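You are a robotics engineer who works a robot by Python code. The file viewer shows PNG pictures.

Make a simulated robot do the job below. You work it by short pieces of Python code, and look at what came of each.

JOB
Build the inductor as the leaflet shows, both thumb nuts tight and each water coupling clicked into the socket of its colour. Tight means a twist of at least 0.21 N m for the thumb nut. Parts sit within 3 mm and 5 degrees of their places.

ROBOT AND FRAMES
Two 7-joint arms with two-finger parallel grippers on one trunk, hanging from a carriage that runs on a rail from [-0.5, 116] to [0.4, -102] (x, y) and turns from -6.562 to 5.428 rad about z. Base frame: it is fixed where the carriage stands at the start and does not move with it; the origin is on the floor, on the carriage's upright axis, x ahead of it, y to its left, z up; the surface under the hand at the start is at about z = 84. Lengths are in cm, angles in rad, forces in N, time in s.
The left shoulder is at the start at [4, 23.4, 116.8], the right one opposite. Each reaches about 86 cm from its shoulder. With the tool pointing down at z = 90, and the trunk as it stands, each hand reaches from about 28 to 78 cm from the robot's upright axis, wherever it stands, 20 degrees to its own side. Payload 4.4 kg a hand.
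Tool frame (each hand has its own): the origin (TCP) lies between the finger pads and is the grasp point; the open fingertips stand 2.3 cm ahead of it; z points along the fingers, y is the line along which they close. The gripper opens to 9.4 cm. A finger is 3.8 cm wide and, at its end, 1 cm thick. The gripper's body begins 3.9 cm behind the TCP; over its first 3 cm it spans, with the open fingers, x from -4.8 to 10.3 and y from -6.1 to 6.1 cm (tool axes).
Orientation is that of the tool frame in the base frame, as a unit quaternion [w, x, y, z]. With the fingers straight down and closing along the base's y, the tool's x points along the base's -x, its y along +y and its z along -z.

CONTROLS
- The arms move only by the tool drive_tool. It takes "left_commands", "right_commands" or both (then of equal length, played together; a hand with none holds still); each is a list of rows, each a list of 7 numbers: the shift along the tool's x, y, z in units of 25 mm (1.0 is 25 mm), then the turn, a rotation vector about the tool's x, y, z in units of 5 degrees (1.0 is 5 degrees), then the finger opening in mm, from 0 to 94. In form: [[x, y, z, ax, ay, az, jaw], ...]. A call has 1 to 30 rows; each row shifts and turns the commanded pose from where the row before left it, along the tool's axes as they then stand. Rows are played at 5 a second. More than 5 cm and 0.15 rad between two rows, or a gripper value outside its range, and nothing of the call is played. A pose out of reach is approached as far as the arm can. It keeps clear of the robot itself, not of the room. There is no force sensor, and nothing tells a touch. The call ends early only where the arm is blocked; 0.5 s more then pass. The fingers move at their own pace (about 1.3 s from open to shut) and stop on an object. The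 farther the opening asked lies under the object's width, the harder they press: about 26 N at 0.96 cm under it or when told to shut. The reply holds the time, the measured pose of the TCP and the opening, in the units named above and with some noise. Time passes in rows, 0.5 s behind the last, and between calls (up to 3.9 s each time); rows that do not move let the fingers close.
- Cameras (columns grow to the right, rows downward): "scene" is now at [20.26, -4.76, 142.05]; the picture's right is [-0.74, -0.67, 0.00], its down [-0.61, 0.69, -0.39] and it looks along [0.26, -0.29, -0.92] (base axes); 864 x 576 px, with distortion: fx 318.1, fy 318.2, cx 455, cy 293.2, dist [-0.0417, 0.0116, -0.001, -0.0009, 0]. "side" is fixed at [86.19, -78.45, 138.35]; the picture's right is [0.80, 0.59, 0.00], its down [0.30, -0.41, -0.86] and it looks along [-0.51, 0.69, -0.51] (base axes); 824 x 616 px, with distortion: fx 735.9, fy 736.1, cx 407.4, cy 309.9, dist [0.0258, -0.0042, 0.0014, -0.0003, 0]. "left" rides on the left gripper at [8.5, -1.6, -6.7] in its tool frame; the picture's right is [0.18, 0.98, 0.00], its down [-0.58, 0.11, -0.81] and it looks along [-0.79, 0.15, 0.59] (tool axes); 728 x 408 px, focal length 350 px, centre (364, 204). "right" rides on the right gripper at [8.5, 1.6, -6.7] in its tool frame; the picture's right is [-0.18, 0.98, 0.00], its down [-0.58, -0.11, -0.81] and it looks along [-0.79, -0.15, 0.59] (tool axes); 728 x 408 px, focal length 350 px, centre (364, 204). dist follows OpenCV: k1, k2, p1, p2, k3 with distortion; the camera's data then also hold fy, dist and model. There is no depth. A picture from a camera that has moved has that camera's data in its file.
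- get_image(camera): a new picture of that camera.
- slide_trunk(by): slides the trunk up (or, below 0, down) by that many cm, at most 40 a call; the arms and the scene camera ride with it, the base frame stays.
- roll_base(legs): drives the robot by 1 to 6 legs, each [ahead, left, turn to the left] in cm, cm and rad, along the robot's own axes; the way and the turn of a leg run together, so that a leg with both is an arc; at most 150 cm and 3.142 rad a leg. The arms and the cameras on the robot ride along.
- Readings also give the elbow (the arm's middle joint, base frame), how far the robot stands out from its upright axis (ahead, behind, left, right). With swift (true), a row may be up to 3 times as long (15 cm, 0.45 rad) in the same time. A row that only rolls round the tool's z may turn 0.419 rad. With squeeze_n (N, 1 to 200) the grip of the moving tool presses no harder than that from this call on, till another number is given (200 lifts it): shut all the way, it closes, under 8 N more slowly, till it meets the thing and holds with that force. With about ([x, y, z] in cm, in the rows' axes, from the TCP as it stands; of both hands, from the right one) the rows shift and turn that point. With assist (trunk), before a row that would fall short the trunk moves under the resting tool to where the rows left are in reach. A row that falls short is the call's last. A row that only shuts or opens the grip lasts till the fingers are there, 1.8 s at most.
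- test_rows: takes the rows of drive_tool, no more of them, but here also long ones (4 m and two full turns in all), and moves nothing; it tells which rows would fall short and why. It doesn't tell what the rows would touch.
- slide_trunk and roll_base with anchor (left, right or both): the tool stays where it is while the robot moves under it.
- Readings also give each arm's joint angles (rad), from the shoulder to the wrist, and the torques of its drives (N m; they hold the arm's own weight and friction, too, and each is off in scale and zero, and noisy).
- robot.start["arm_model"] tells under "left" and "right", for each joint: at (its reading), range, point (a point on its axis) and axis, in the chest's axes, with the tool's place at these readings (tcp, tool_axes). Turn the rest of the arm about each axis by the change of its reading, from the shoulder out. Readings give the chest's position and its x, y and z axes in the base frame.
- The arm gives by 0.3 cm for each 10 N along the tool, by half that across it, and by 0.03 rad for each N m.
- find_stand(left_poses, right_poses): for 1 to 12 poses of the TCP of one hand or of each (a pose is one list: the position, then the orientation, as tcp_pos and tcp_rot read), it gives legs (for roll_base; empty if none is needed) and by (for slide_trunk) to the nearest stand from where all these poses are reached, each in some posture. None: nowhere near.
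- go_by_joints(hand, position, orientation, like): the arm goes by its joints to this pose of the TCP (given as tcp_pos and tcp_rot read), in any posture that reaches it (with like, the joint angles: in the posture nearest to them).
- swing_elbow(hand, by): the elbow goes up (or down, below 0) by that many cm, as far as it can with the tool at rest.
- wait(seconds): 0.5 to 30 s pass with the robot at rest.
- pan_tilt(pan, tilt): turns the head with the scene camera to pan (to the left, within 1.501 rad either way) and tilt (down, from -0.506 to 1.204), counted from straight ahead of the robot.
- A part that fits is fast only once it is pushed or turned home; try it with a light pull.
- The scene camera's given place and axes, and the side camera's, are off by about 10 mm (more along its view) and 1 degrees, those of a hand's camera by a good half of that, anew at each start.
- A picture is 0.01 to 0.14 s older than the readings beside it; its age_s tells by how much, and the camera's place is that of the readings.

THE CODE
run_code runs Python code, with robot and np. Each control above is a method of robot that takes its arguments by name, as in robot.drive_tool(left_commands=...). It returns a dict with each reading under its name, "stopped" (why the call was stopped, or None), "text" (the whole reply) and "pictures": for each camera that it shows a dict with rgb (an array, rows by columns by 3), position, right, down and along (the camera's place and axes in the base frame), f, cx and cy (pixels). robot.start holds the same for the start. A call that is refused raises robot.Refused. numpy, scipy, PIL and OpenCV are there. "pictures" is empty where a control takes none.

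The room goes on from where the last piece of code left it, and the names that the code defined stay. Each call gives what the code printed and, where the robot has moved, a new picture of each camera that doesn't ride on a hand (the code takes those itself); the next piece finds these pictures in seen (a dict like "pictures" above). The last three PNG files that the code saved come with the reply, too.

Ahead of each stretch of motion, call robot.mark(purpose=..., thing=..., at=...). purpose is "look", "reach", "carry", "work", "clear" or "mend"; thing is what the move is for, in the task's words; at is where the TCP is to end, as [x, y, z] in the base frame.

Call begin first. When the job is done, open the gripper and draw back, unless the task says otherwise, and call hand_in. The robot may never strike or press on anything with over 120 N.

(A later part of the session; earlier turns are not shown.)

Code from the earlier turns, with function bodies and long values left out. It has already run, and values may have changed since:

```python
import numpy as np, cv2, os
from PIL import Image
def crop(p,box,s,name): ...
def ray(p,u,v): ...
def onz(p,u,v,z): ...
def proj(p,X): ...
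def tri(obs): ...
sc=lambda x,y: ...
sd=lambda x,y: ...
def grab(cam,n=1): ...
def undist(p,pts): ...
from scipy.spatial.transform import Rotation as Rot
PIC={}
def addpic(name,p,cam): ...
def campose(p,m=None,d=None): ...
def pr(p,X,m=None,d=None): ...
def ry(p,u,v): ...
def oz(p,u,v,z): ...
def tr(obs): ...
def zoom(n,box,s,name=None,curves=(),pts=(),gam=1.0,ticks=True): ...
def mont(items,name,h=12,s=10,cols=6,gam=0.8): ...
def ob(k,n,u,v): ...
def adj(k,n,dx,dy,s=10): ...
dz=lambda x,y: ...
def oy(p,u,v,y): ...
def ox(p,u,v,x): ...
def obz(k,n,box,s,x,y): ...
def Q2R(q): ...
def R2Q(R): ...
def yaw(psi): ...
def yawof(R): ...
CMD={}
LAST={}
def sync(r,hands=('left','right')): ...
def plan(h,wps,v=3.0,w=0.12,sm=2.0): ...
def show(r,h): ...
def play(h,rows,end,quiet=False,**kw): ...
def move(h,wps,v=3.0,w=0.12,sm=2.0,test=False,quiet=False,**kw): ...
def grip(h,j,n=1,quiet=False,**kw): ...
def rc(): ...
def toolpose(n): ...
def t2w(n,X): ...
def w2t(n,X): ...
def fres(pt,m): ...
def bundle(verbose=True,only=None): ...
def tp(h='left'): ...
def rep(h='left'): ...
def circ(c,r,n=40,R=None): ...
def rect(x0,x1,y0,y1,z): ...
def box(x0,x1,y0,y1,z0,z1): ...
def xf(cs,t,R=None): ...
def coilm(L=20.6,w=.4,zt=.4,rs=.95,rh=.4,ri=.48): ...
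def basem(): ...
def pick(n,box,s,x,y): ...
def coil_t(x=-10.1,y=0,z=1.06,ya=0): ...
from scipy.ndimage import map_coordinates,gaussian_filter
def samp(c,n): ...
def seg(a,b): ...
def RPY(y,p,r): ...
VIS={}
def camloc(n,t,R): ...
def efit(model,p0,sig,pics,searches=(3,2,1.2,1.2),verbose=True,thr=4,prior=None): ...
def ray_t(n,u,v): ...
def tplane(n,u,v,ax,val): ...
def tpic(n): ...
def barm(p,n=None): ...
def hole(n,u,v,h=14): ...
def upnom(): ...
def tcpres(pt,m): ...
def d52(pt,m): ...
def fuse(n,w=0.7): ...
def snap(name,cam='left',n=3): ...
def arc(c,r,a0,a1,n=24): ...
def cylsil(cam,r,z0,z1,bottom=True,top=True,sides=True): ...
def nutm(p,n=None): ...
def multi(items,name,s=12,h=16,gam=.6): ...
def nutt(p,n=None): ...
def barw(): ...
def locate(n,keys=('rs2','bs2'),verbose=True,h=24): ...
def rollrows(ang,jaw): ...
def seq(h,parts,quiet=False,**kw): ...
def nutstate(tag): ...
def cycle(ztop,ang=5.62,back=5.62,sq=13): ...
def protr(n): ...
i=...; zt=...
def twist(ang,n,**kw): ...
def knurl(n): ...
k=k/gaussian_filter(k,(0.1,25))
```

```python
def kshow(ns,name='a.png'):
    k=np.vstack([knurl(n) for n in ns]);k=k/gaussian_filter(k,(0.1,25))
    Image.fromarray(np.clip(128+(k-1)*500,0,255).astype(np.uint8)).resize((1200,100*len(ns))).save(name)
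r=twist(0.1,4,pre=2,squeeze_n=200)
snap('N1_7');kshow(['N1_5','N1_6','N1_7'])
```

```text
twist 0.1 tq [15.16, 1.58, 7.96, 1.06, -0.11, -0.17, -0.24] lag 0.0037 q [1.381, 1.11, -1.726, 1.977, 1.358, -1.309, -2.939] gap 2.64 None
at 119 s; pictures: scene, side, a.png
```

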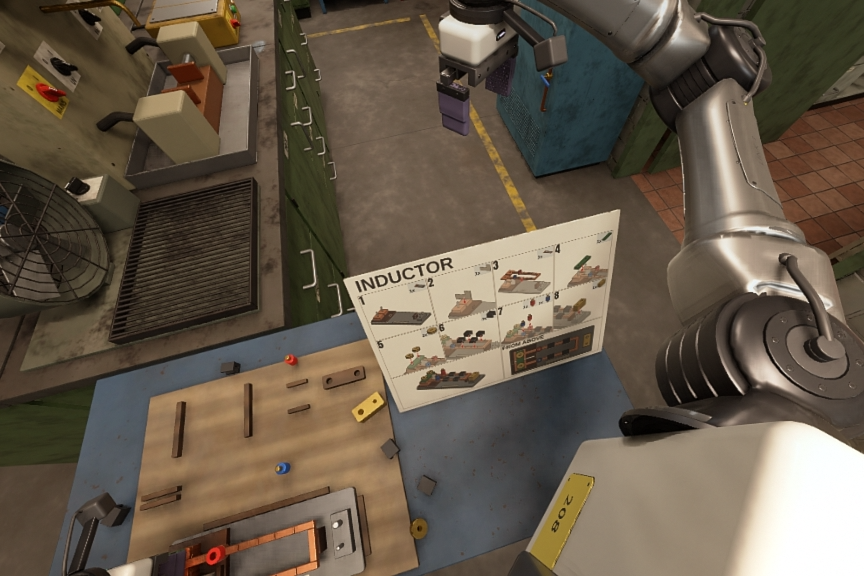

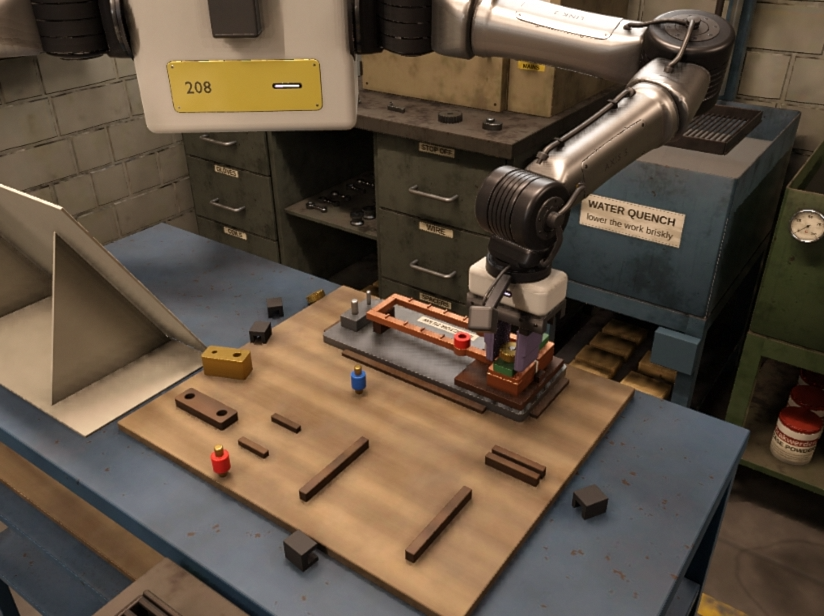

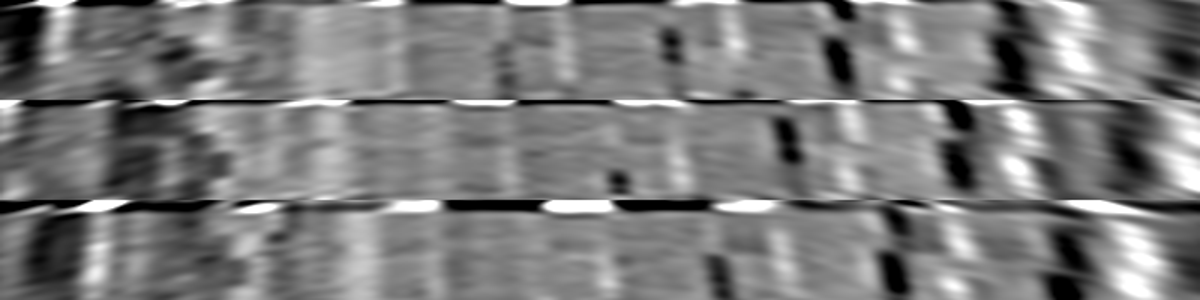

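```python
r=seq('left',[('g',33,1),('r',-0.56,33),('g',33,1),('g',0,1)]);snap('N1_8')
r=twist(0.12,4);snap('N1_9')
kshow(['N1_7','N1_8','N1_9'])
```

```text
t=121.5 stop=None tcp=[ 53.54 -14.75  93.14] yaw=2.0971 err=[-0.01  0.2   0.  ] rerr=[0.001  0.0017 0.0039] gap=2.66 q=[1.381, 1.114, -1.721, 1.983, 1.361, -1.314, -2.379] tq=[14.67, 1.75, 7.91, 1.46, 0.18, 0.1, -0.23] elbow=[57.98, 16.42, 117.99] chest=[0.0, -0.09, 122.26]
twist 0.12 tq [14.93, 1.31, 7.33, 0.36, 0.09, -0.13, -0.38] lag 0.0107 q [1.382, 1.112, -1.721, 1.983, 1.361, -1.316, -2.492] gap 2.65 None
at 123 s; pictures: scene, side, a.png
```

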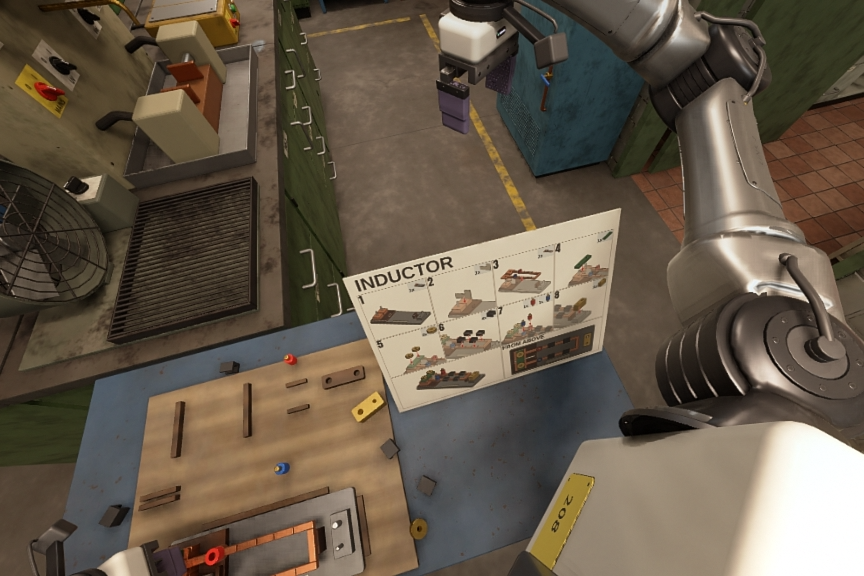

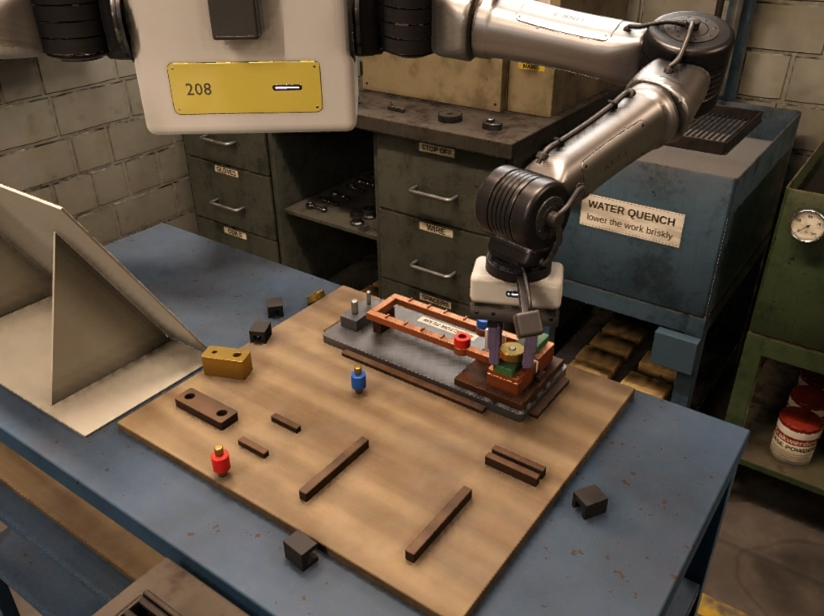

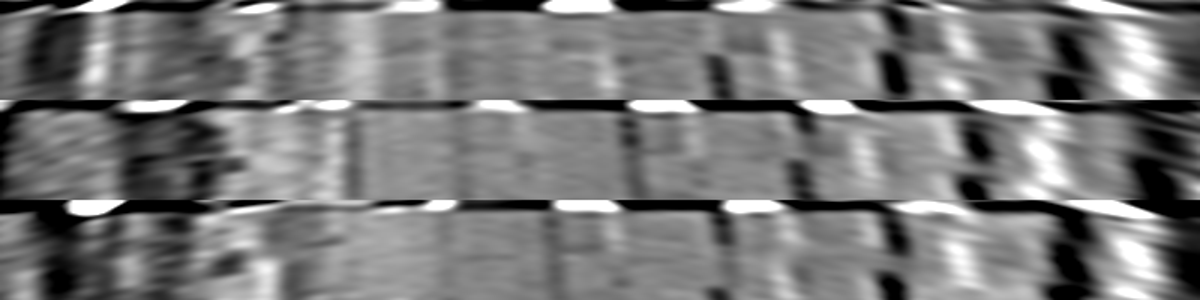

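```python
for i in range(3):
    r=twist(0.15,2);snap(f'N1_{10+i}')
kshow(['N1_9','N1_10','N1_11','N1_12'])
```

```text
twist 0.15 tq [15.05, 1.65, 7.13, 0.65, 0.11, 0.09, -0.22] lag 0.0086 q [1.384, 1.112, -1.723, 1.981, 1.363, -1.314, -2.642] gap 2.68 None
twist 0.15 tq [14.65, 1.44, 8.13, 1.39, -0.08, -0.05, -0.17] lag 0.0023 q [1.41, 1.11, -1.758, 1.981, 1.368, -1.3, -2.796] gap 2.68 None
twist 0.15 tq [14.89, 2.31, 7.76, 0.89, 0.11, -0.02, -0.2] lag 0.0024 q [1.412, 1.11, -1.758, 1.981, 1.368, -1.3, -2.944] gap 2.65 None
at 125 s; pictures: scene, side, a.png
```

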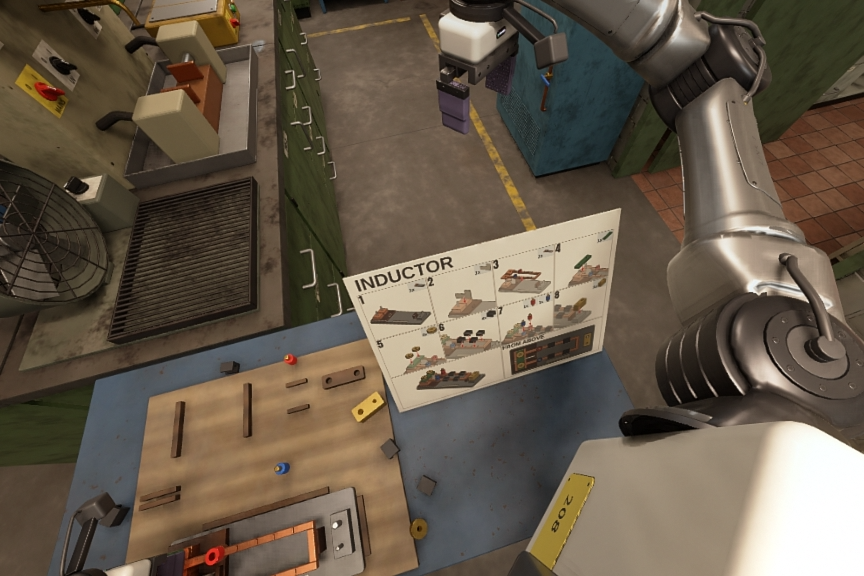

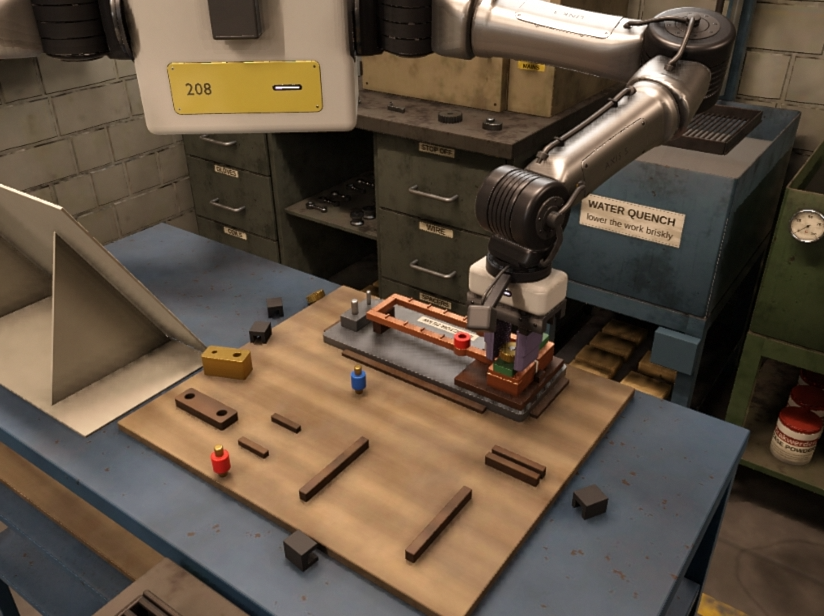

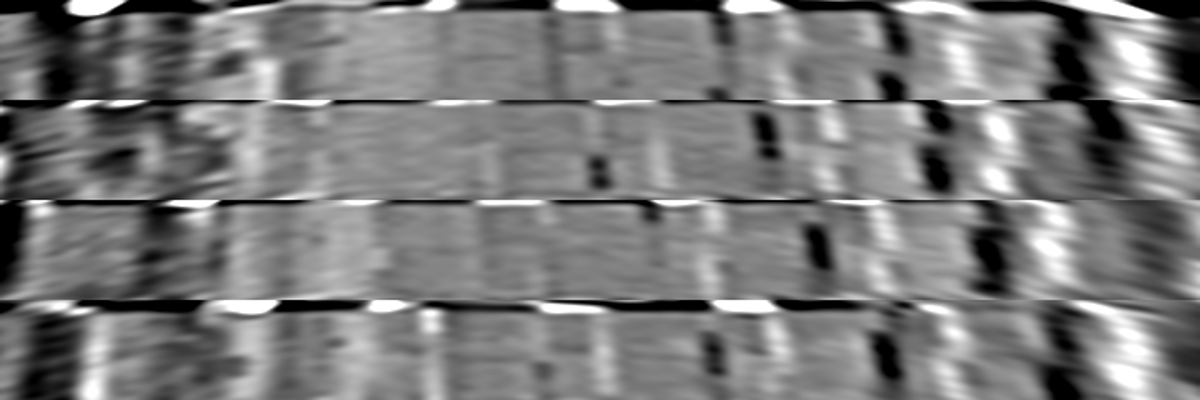

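```python
robot.mark(purpose="clear",thing="thumb nut",at=[53.55,-14.85,97.5])
r=grip('left',36);snap('N1_13')
def nutm2(p,n=None):
    x,y,z,rx,ry_,r,T,rh=p;R=Rot.from_rotvec([rx,ry_,0]);cs=[]
    cam=camloc(n,(x,y,z),R) if n else np.array([0,0,1.])
    if cam[2]>0.3*np.hypot(*cam[:2]):cs=[circ((0,0,0),rh),circ((0,0,0),r)]
    else:cs=[circ((0,0,0),r)]
    if n and np.hypot(*cam[:2])>0.3*cam[2]:cs+=cylsil(cam,r,-T,0,top=False,bottom=n[0]!='D')
    return xf(cs,(x,y,z),R)
pn2=efit(nutm2,[17.7,-9.4,85.6,0,-0.6,1.389,1.0,.42],[.3,.3,.3,.1,.2,0,0,0],['D','S1','S2','S3'],searches=(3,2,1.5,1.2))
multi([(n,pn2[:3],nutm2(pn2,n)) for n in('D','S1','S2')],'a.png',s=14,h=16)
for q in((610,66),(47,404)):print(oz('D',100+q[0]/2.5,260+q[1]/2.5,85.2))
print(tr([('S1',280+645/3.5,120+1070/3.5),('S2',90+1477/4.5,320+1108/4.5),('D',100+610/2.5,260+64/2.5)]))
```

```text
t=125.5 stop=None tcp=[ 53.5  -14.78  93.1 ] yaw=1.5227 err=[-0.05  0.17 -0.04] rerr=[ 0.0028 -0.0001 -0.0005] gap=3.64 q=[1.412, 1.11, -1.758, 1.984, 1.367, -1.3, -2.948] tq=[14.67, 1.71, 8.6, 0.46, -0.02, 0.04, 0.03] elbow=[57.77, 16.4, 119.1] chest=[0.0, -0.09, 122.27]
fit [17.755, -9.454, 85.326, -0.009, -0.526, 1.389, 1.0, 0.42] n 217 med px 0.17
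[19.7673848  -5.10554806 85.2       ]
[ 19.6603819  -44.43621389  85.2       ]
(array([19.21279619, -4.51475445, 84.89716289]), [[-0.6, -0.0], [-0.2, 0.5], [-0.2, 0.0]])
at 126 s; pictures: scene, side, a.png
```

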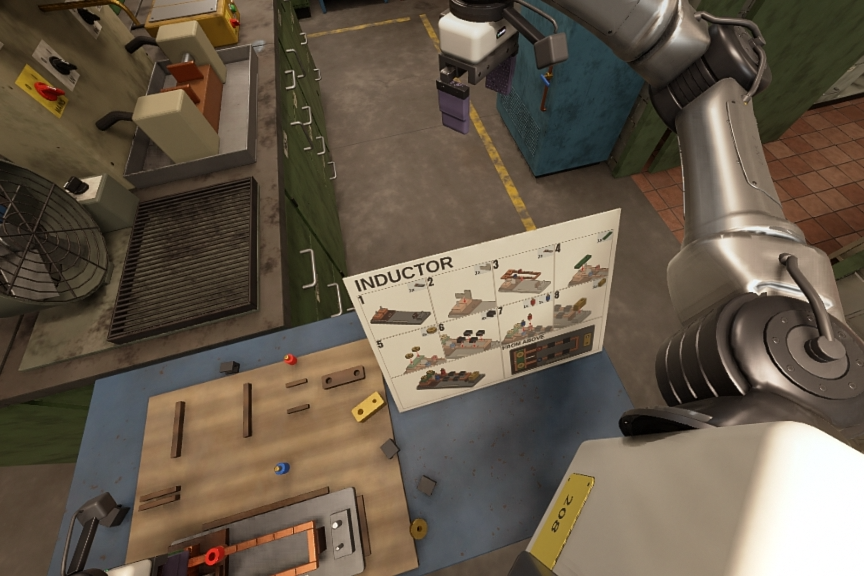

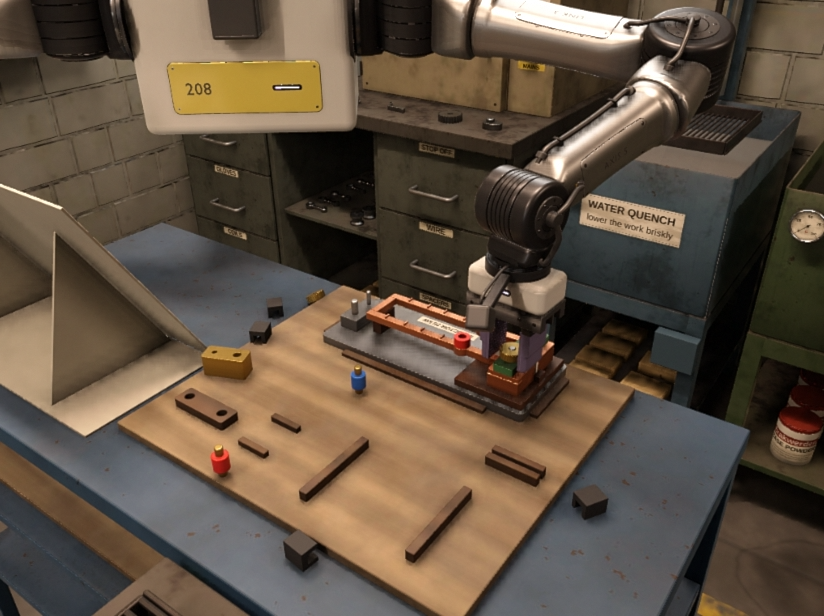

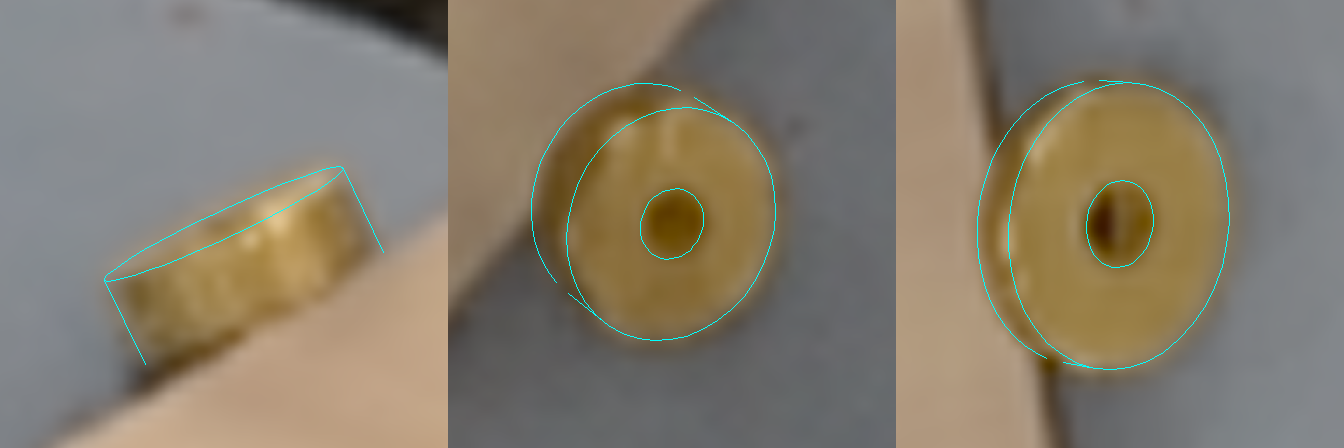

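```python
def Ushape(L,Wd,Hh,cw,cd):
    """origin at the middle of the closed top face; x along the channel, z up"""
    l,w,c=L/2,Wd/2,cw/2
    prof=[(-w,0),(w,0),(w,-Hh),(c,-Hh),(c,-Hh+cd),(-c,-Hh+cd),(-c,-Hh),(-w,-Hh)]
    ed=[]
    for i in range(8):
        a,b=prof[i],prof[(i+1)%8]
        for s in(-1,1):ed.append(seg((s*l,*a),(s*l,*b)))
        ed.append(seg((-l,*a),(l,*a)))
    bx=[((-l,-w,-Hh+cd),(l,w,0)),((-l,-w,-Hh),(l,-c,0)),((-l,c,-Hh),(l,w,0))]
    return ed,bx
def hidden(X,cam,bx,eps=0.03):
    d=cam-X
    for lo,hi in bx:
        lo=np.array(lo)+eps;hi=np.array(hi)-eps;t1=(lo-X)/(d+1e-12);t2=(hi-X)/(d+1e-12)
        a=np.minimum(t1,t2).max();b=np.maximum(t1,t2).min()
        if a<b and b>0 and a<1:return True
    return False
def visedges(ed,bx,n,t,R):
    if n is None:return ed
    key=('v',n)
    if not(VIS.get('frozen') and key in VIS):
        cam=R.inv().apply(campose(PIC[n])[1]-np.array(t))
        VIS[key]=[i for i,e in enumerate(ed) if not any(hidden(e[0]*(1-a)+e[1]*a,cam,bx) for a in(.15,.5,.85))]
    return [ed[i] for i in VIS[key]]
def ferm(p,n=None):
    x,y,z,ya,pi,ro,L,Wd,Hh,cw,cd=p;R=RPY(ya,pi,ro);ed,bx=Ushape(L,Wd,Hh,cw,cd)
    return xf(visedges(ed,bx,n,(x,y,z),R),(x,y,z),R)
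A=[tr([('D',420+a/6,300+b/6),('L3',280+c/6,70+d/6)])[0] for a,b,c,d in[(918,1157,688,540),(1005,1238,619,617),(1131,1190,740,665),(1048,1103,810,592)]]
print(np.round(A,2));A=np.array(A)
cA=A.mean(0);dA=A[2]-A[1]+A[3]-A[0]
pA=efit(ferm,[*cA,np.arctan2(dA[1],dA[0]),0,0,2.4,2.2,1.8,1.1,1.1],[.1,.1,.1,.1,0,0,.2,.2,.2,.2,.2],['D','L3','L2','S1'],searches=(2,1.5,1.2),thr=3)
multi([(n,pA[:3]-[0,0,.8],ferm(pA,n)) for n in('D','L3','L2')],'a.png',s=9,h=26,gam=.5)
Bc=tr([('D',160+1122/8,425+945/8),('L2',416,125)])[0]
Cc=tr([('D',260,327),('S2',90+1347/4.5,320+578/4.5),('S1',280+868/3.5,120+768/3.5)])[0]
Dc=tr([('D',274.5,301),('S2',90+1515/4.5,320+745/4.5),('S1',280+852/3.5,120+950/3.5)])[0]
print(Bc,Cc,Dc)
multi([(n,X-[0,0,.8],[]) for X in(Cc,) for n in('D','S1','S2')],'b.png',s=14,h=16,gam=.5)
multi([(n,X-[0,0,.8],[]) for X in(Dc,) for n in('D','S1','S2')],'c.png',s=14,h=16,gam=.5)
```

```text
[[ 66.68 -25.31  85.67]
 [ 68.59 -26.32  85.71]
 [ 69.82 -24.18  85.76]
 [ 67.92 -23.16  85.8 ]]
fit [68.249, -24.742, 85.794, 1.051, 0.0, 0.0, 2.571, 2.175, 1.845, 1.174, 1.174] n 362 med px 0.18
[ 49.19985773 -45.94926065  85.86773898] [ 20.06925109 -22.57743708  86.91994288] [ 15.24754927 -15.2095218   85.8863284 ]
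at 126 s; pictures: a.png, b.png, c.png
```

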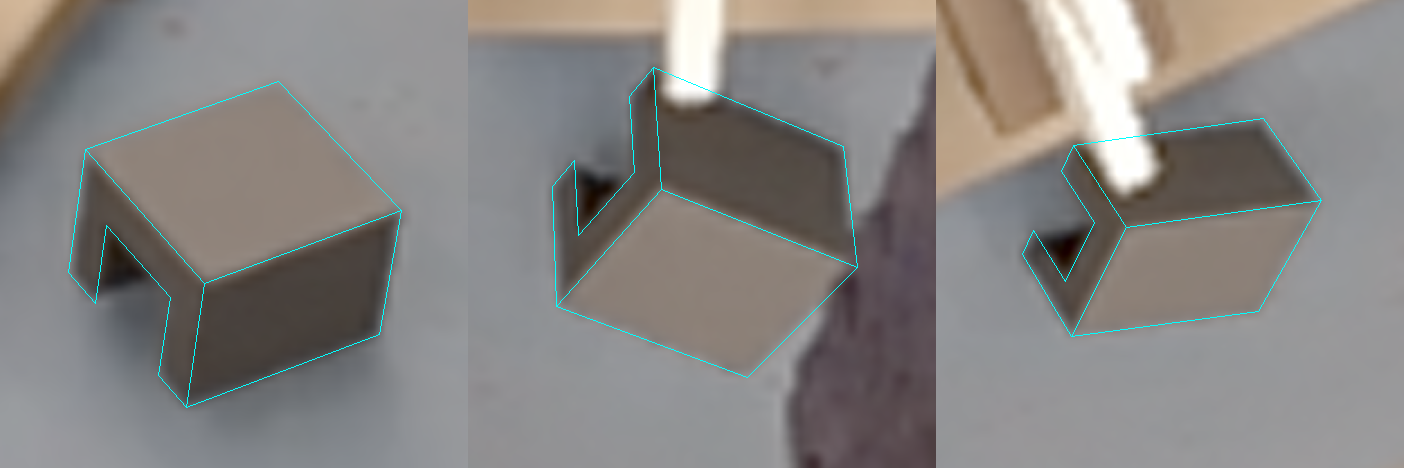

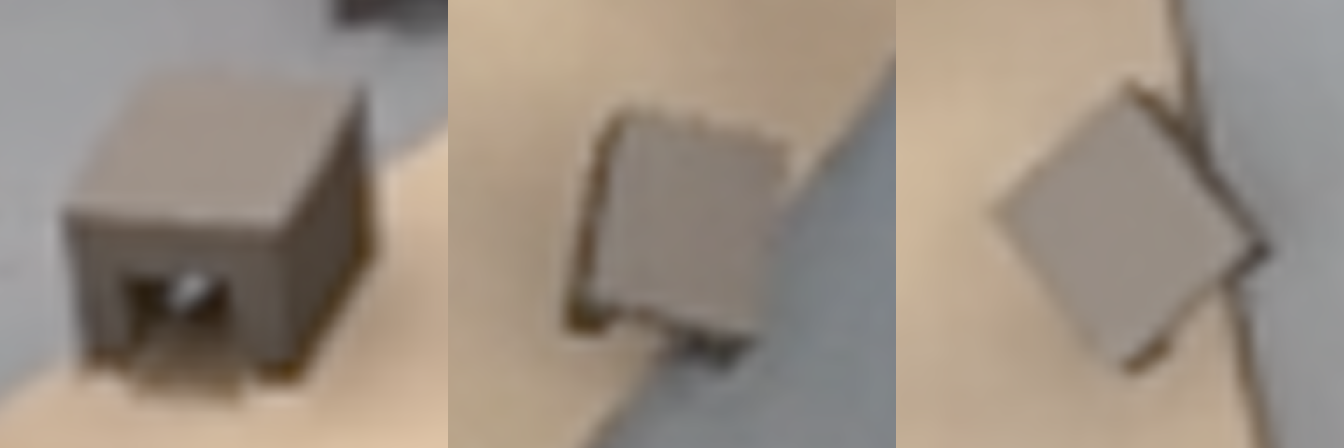

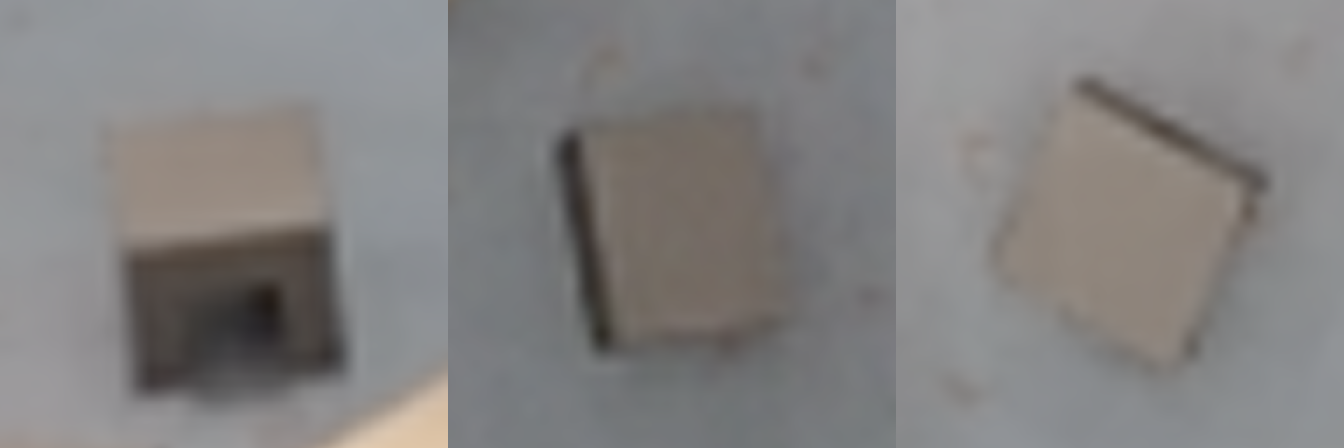

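```python
FD=[2.58,2.18,1.85,1.17,1.17];Z5=[0]*5
def bestyaw(c,yas,pics,pi=0,ro=0,sg=[.15,.15,.15,.1,0,0]):
    out=[]
    for ya in yas:out.append(efit(ferm,[*c,ya,pi,ro,*FD],list(sg)+Z5,pics,searches=(2,1.5,1.2),thr=2.5))
    return out
def yawfrom(n,a,b,z):
    d=oz(n,*a,z)-oz(n,*b,z);return np.arctan2(d[1],d[0])
u,v=pr('S1',Cc-[0,0,.8])[0];yC=yawfrom('S1',(u-16+(625-448)/14,v-16+108/14),(u-16+(585-448)/14,v-16+305/14),Cc[2])
u,v=pr('S1',Dc-[0,0,.8])[0];yD=yawfrom('S1',(u-16+(578-448)/14,v-16+130/14),(u-16+(615-448)/14,v-16+348/14),Dc[2]);print(yC,yD)
pC=bestyaw(Cc,[yC],['D','S1','S2','S3'])[0];pD=bestyaw(Dc,[yD],['D','S1','S2','S3'])[0]
multi([(n,p[:3]-[0,0,.8],ferm(p,n)) for p in(pC,pD) for n in('D','S1')],'a.png',s=11,h=16,gam=.5)
zoom('D',(275,520,330,580),14,'b.png',gam=.5)
out=Image.new('RGB',(1500,600));out.paste(zoom('L9',(0,0,120,120),5,gam=.5),(0,0));out.paste(zoom('L15',(520,100,660,230),4,gam=.5),(600,0));out.paste(zoom('L2',(398,100,436,140),9,gam=.5),(1160,0));out.save('c.png')
```

```text
-1.1056490424645231 -0.7288157468864825
fit [19.949, -22.48, 86.898, -1.102, 0.0, 0.0, 2.58, 2.18, 1.85, 1.17, 1.17] n 261 med px 0.19
fit [15.248, -15.255, 85.714, -0.706, 0.0, 0.0, 2.58, 2.18, 1.85, 1.17, 1.17] n 271 med px 0.21
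at 126 s; pictures: a.png, b.png, c.png
```

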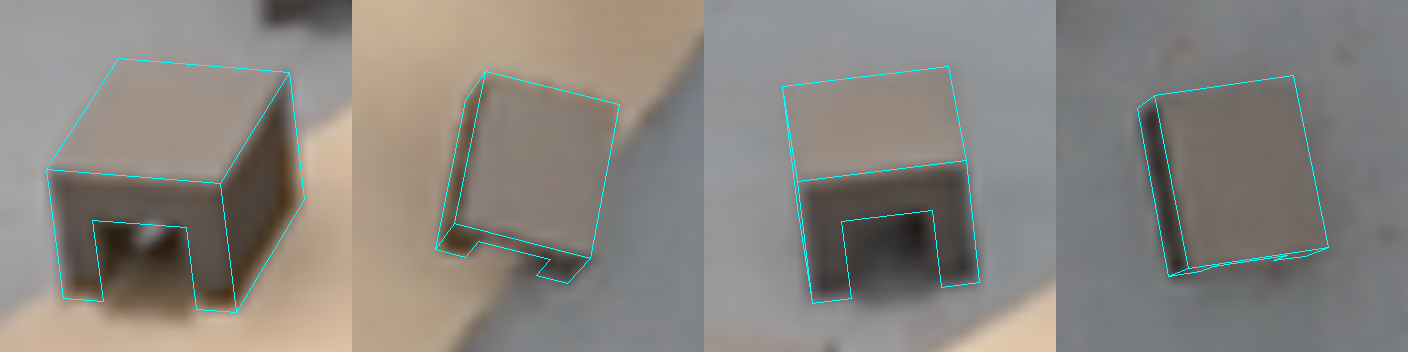

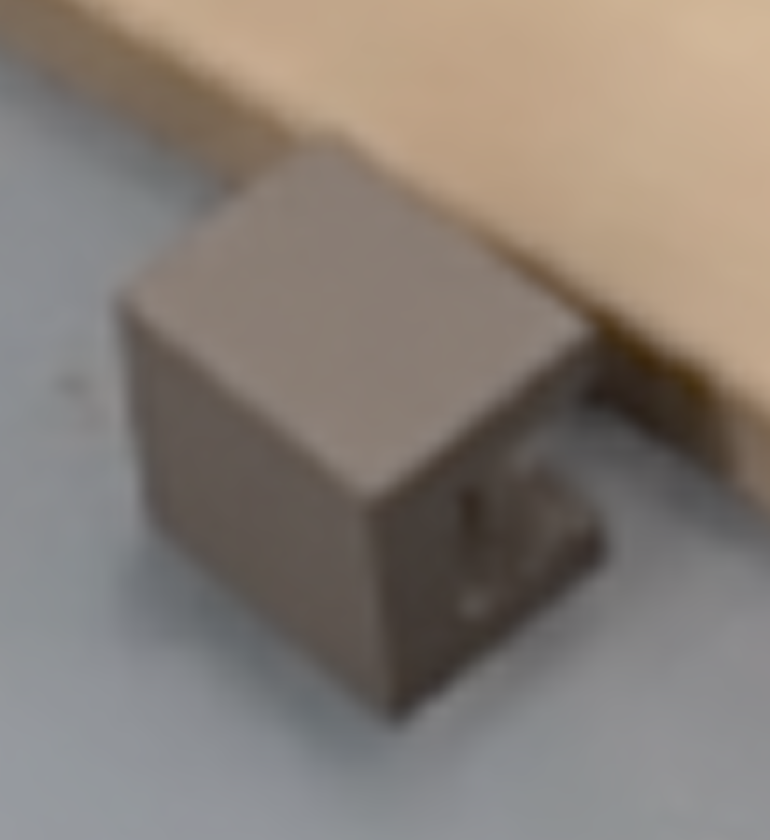

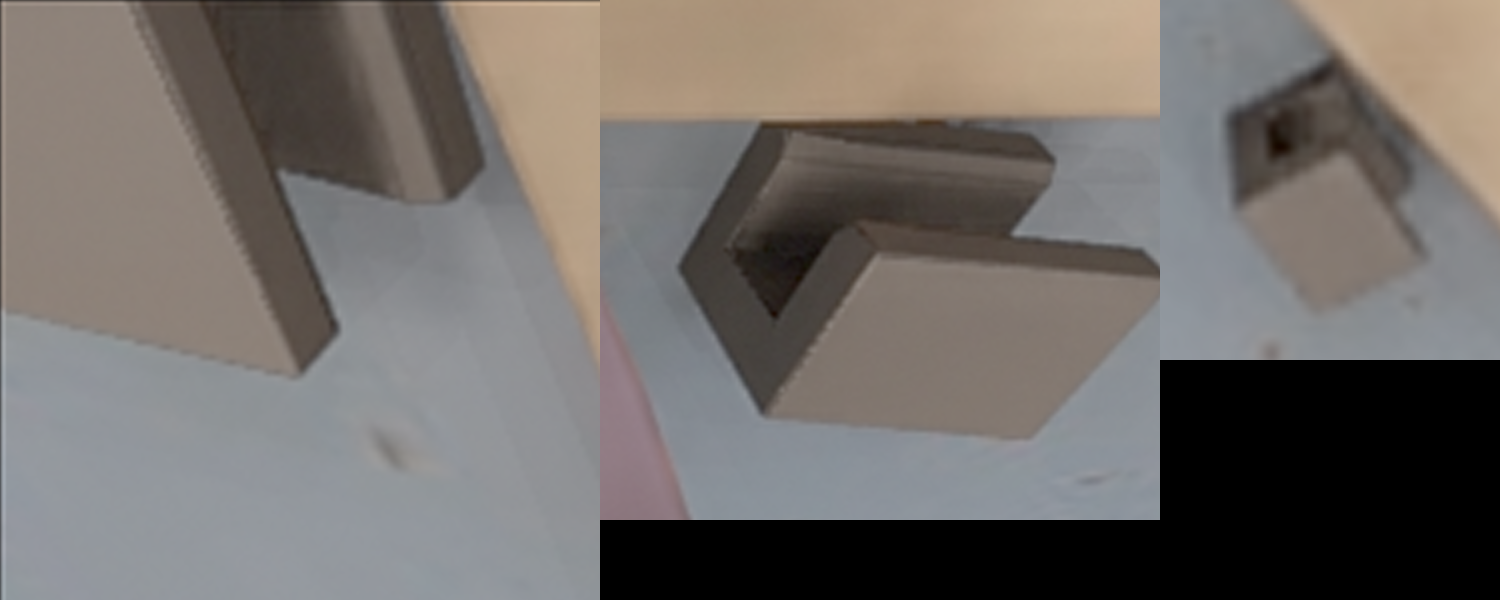

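```python
def rail(dy,dth=0.0):
    th=np.arctan2(LAST['chest axes'][0][1],LAST['chest axes'][0][0])
    r=robot.roll_base(legs=[[float(dy*np.sin(th)),float(dy*np.cos(th)),dth]]);LAST.update(r);sync(r)
    print(r['stopped'],r['time_s'],r['robot x, y, heading'],r['chest position'],r['left_tcp_pos'],r['left_tcp_rot'],r['right_tcp_pos']);return r
c0=CMD['left'][0].copy()
r=move('left',[(c0+[0,0,2.6],None,None,1.5),(c0+[-3,-3,6],yaw(1.9),40)],w=0.14)
Rn=Rot.from_rotvec([pn2[3],pn2[4],0]);nn=Rn.apply([0,0,1]);Rg=Rn*yaw(np.pi)
pg=pn2[:3]+[0,0,0.1]+nn*(2.3-0.58)
robot.mark(purpose="reach",thing="second thumb nut",at=pg.round(1).tolist())
r=rail(13)
OFF=np.zeros(3)
wps=[((30,-8,99),Rot.from_rotvec([0,-0.25,0])*yaw(2.9),None),(pg+nn*6,Rg,None),(pg+nn*2.6,None,None,1.5)]
move('left',wps+[(pg,None,None)],w=0.14,test=True)
```

```text
t=127.3 stop=None tcp=[ 50.41 -17.91  99.1 ] yaw=1.9018 err=[-0.14  0.04 -0.04] rerr=[-0.0007 -0.0044  0.0018] gap=4.05 q=[1.484, 1.044, -1.67, 2.044, 1.447, -1.436, -2.466] tq=[16.2, 0.85, 7.6, 0.29, 0.13, -0.07, 0.0] elbow=[58.25, 13.38, 120.3] chest=[-0.01, -0.1, 122.27]
None 129.1 [-0.24, 12.89, -0.904] [-0.11, 12.98, 122.21] [50.33, -4.8, 99.18] [0.0, 0.813, -0.582, 0.0] [-6.77, -46.26, 122.26]
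19 every row is in reach
at 129 s; pictures: scene, side
```

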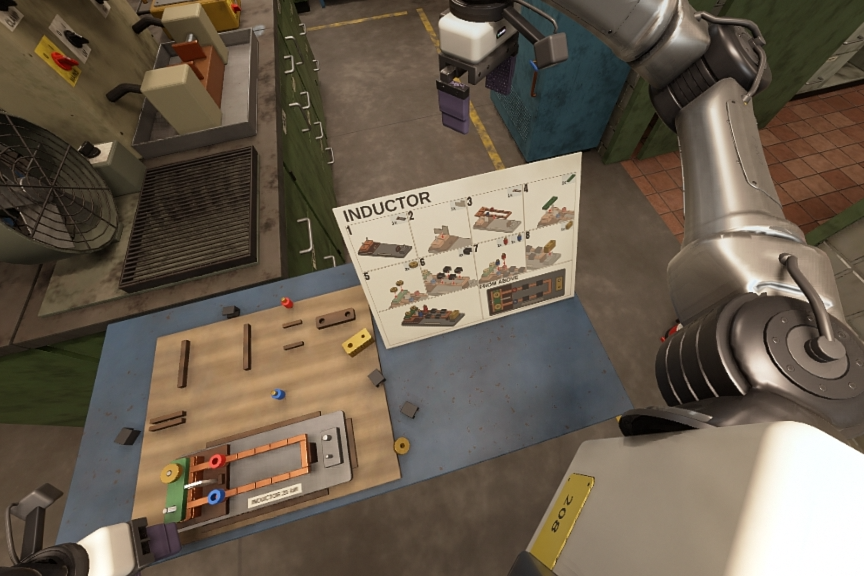

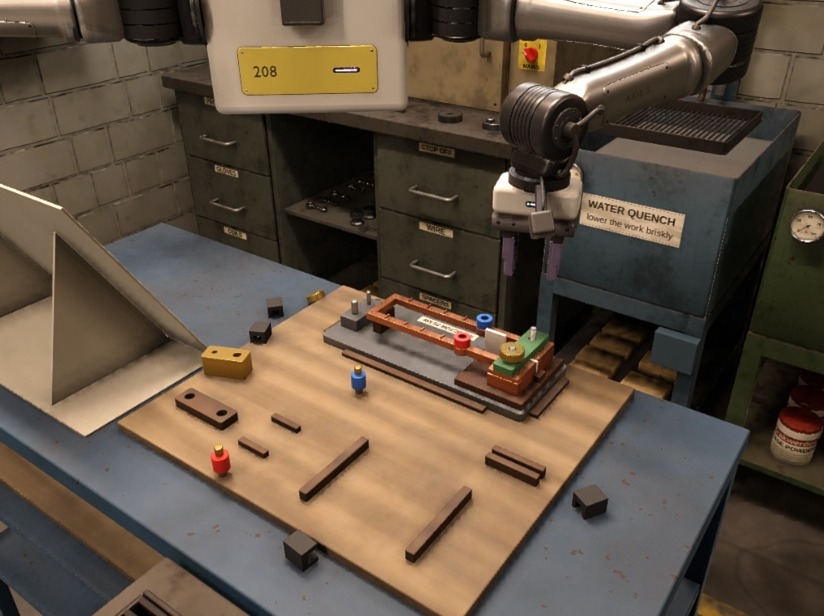

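```python
snap('S26','scene',4);snap('D26','side',8)
r=move('left',wps,w=0.14)
snap('L26')
zoom('L26',(200,0,560,300),4,'a.png',gam=.7,curves=nutm2(pn2,'L26')+ferm(pD,'L26'));zoom('L26',(0,0,728,408),1.6,'b.png',gam=.8,curves=ferm(pC,'L26')+ferm(pD,'L26'))
```

```text
t=133.1 stop=None tcp=[15.77 -9.61 88.94] yaw=-3.1353 err=[ 0.18 -0.19 -0.22] rerr=[ 0.0019 -0.002   0.0047] gap=4.05 q=[1.471, -0.14, -2.122, 2.08, 1.237, -1.691, 0.086] tq=[14.23, -0.86, 6.3, 1.88, 0.01, -0.53, 0.06] elbow=[37.04, -8.86, 116.82] chest=[-0.05, 12.84, 122.26]
at 133 s; pictures: scene, side, a.png, b.png
```

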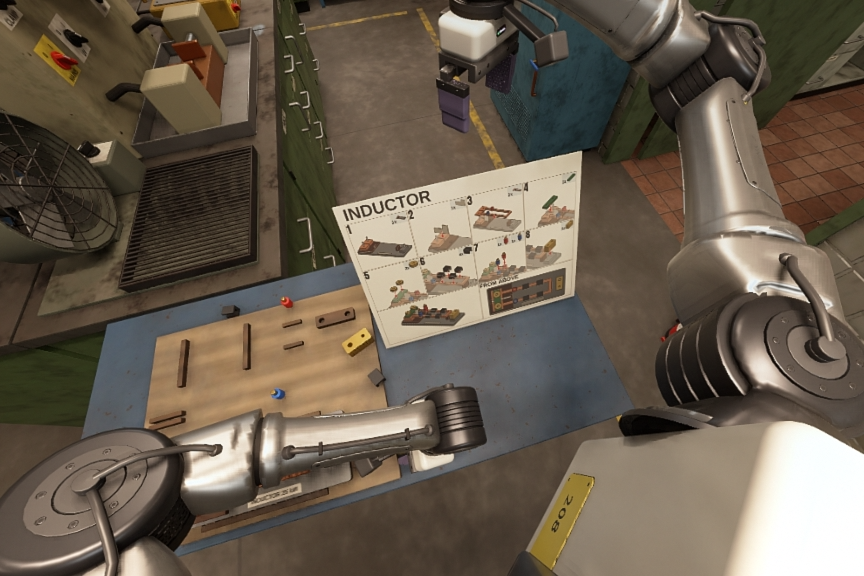

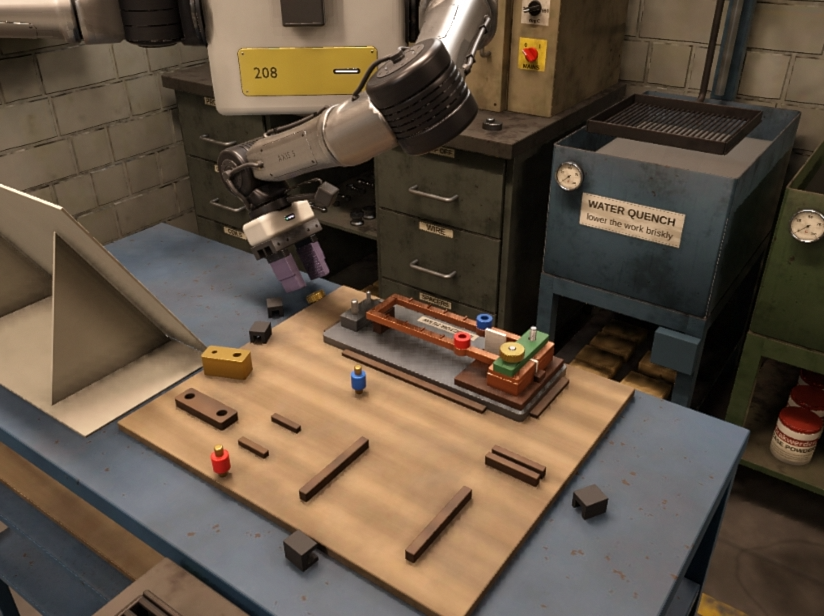

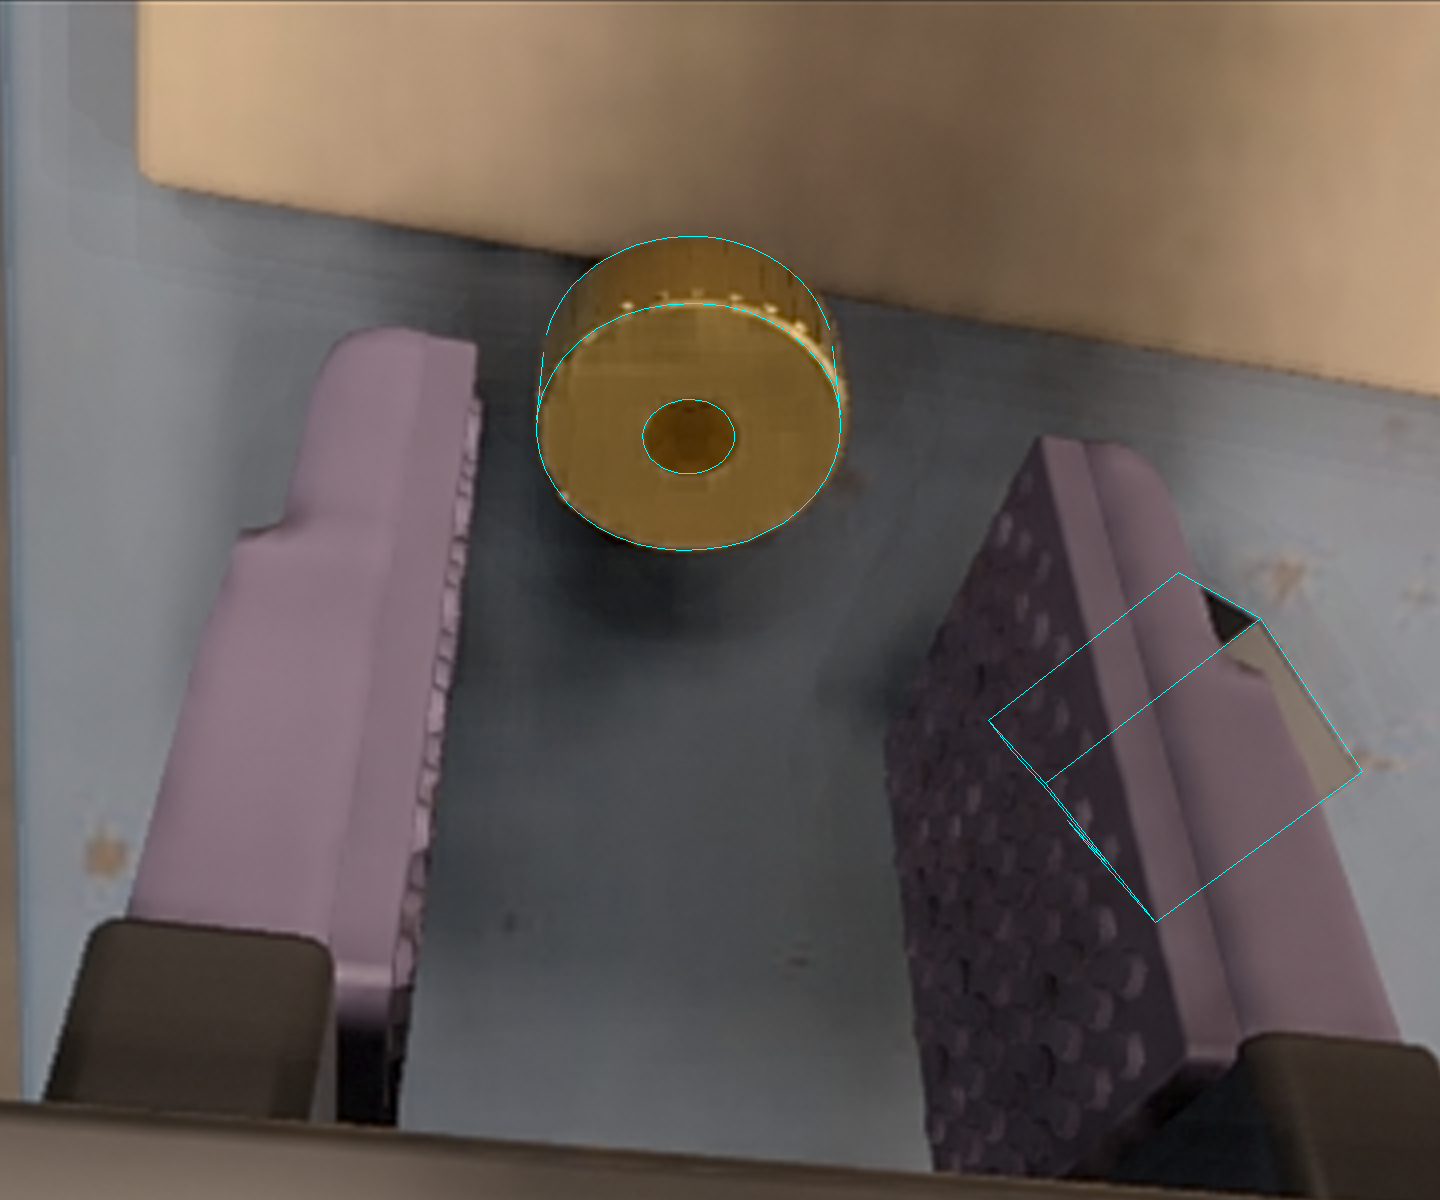

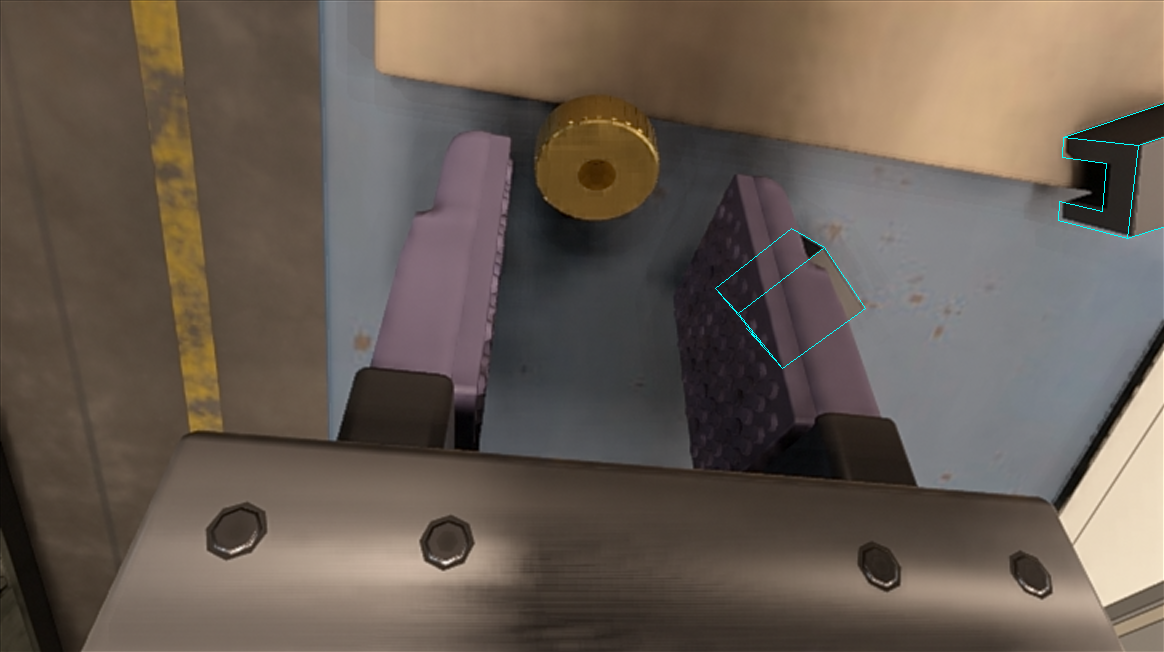

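```python
pn2=efit(nutm2,pn2,[.3,.3,.3,.1,.2,0,0,0],['D','S1','S2','S26','L26'],searches=(2,1.5,1.2))
nt=w2t('L26',pn2[:3]);Rt,tt=toolpose('L26');ntn=Rt.T@Rot.from_rotvec([pn2[3],pn2[4],0]).apply([0,0,1]);print(nt,ntn)
c0=CMD['left'][0].copy();Rc=CMD['left'][1]
d=Rt@(nt-[0,0,1.70]);print('lowest tip corner z',(tt+d+Rt@[-1.87,0,2.3])[2])
rows,end=plan('left',[(c0+d,None,None,1.0)],sm=1.5)
rows+=[[0,0,0,0,0,0,40]];r=play('left',rows,end)
snap('L27');pnt=efit(nutt,[0,0,1.7,0,0,1.389,1.0,.435],[.2,.2,.2,.03,.03,0,0.02,0],[tpic('L27')],searches=(4,2,1.2))
if abs(pnt[1])<0.2 and abs(pnt[0])<0.25 and 1.5<pnt[2]<1.85:
    r=grip('left',0);snap('L28');pnt=efit(nutt,pnt,[.2,.2,.2,.05,.05,0,0.02,0],[tpic('L28')],searches=(4,2,1.2))
    zoom('L28t',(280,60,480,240),5,'a.png',curves=nutt(pnt),gam=.7)
else:zoom('L27t',(280,60,480,240),5,'a.png',curves=nutt(pnt),gam=.7)
```

```text
fit [17.755, -9.474, 85.388, 0.002, -0.55, 1.389, 1.0, 0.42] n 367 med px 0.25
[-0.07496395 -0.14043005  4.08244221] [-0.02185807  0.00802411 -0.99972888]
lowest tip corner z 83.92698339098082
t=134.1 stop=None tcp=[16.82 -9.37 87.03] yaw=-3.1353 err=[ 0.1  -0.08 -0.03] rerr=[ 0.0019 -0.002   0.0047] gap=4.05 q=[1.447, -0.12, -2.168, 2.063, 1.187, -1.662, 0.075] tq=[14.76, 0.04, 4.99, 1.53, -0.02, -0.61, -0.12] elbow=[37.44, -8.72, 116.16] chest=[-0.05, 12.85, 122.26]
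fit [-0.006, 0.097, 1.804, 0.004, 0.02, 1.389, 0.999, 0.435] n 165 med px 0.15
t=134.9 stop=None tcp=[16.85 -9.37 87.03] yaw=-3.1353 err=[ 0.13 -0.08 -0.03] rerr=[ 0.0019 -0.002   0.0047] gap=2.66 q=[1.447, -0.119, -2.168, 2.063, 1.187, -1.662, 0.075] tq=[15.14, -1.59, 6.9, 2.21, 0.13, -0.58, 0.04] elbow=[37.55, -8.63, 116.13] chest=[-0.05, 12.85, 122.26]
fit [-0.007, 0.0, 1.726, -0.002, 0.032, 1.389, 0.997, 0.435] n 156 med px 0.16
at 135 s; pictures: scene, side, a.png
```

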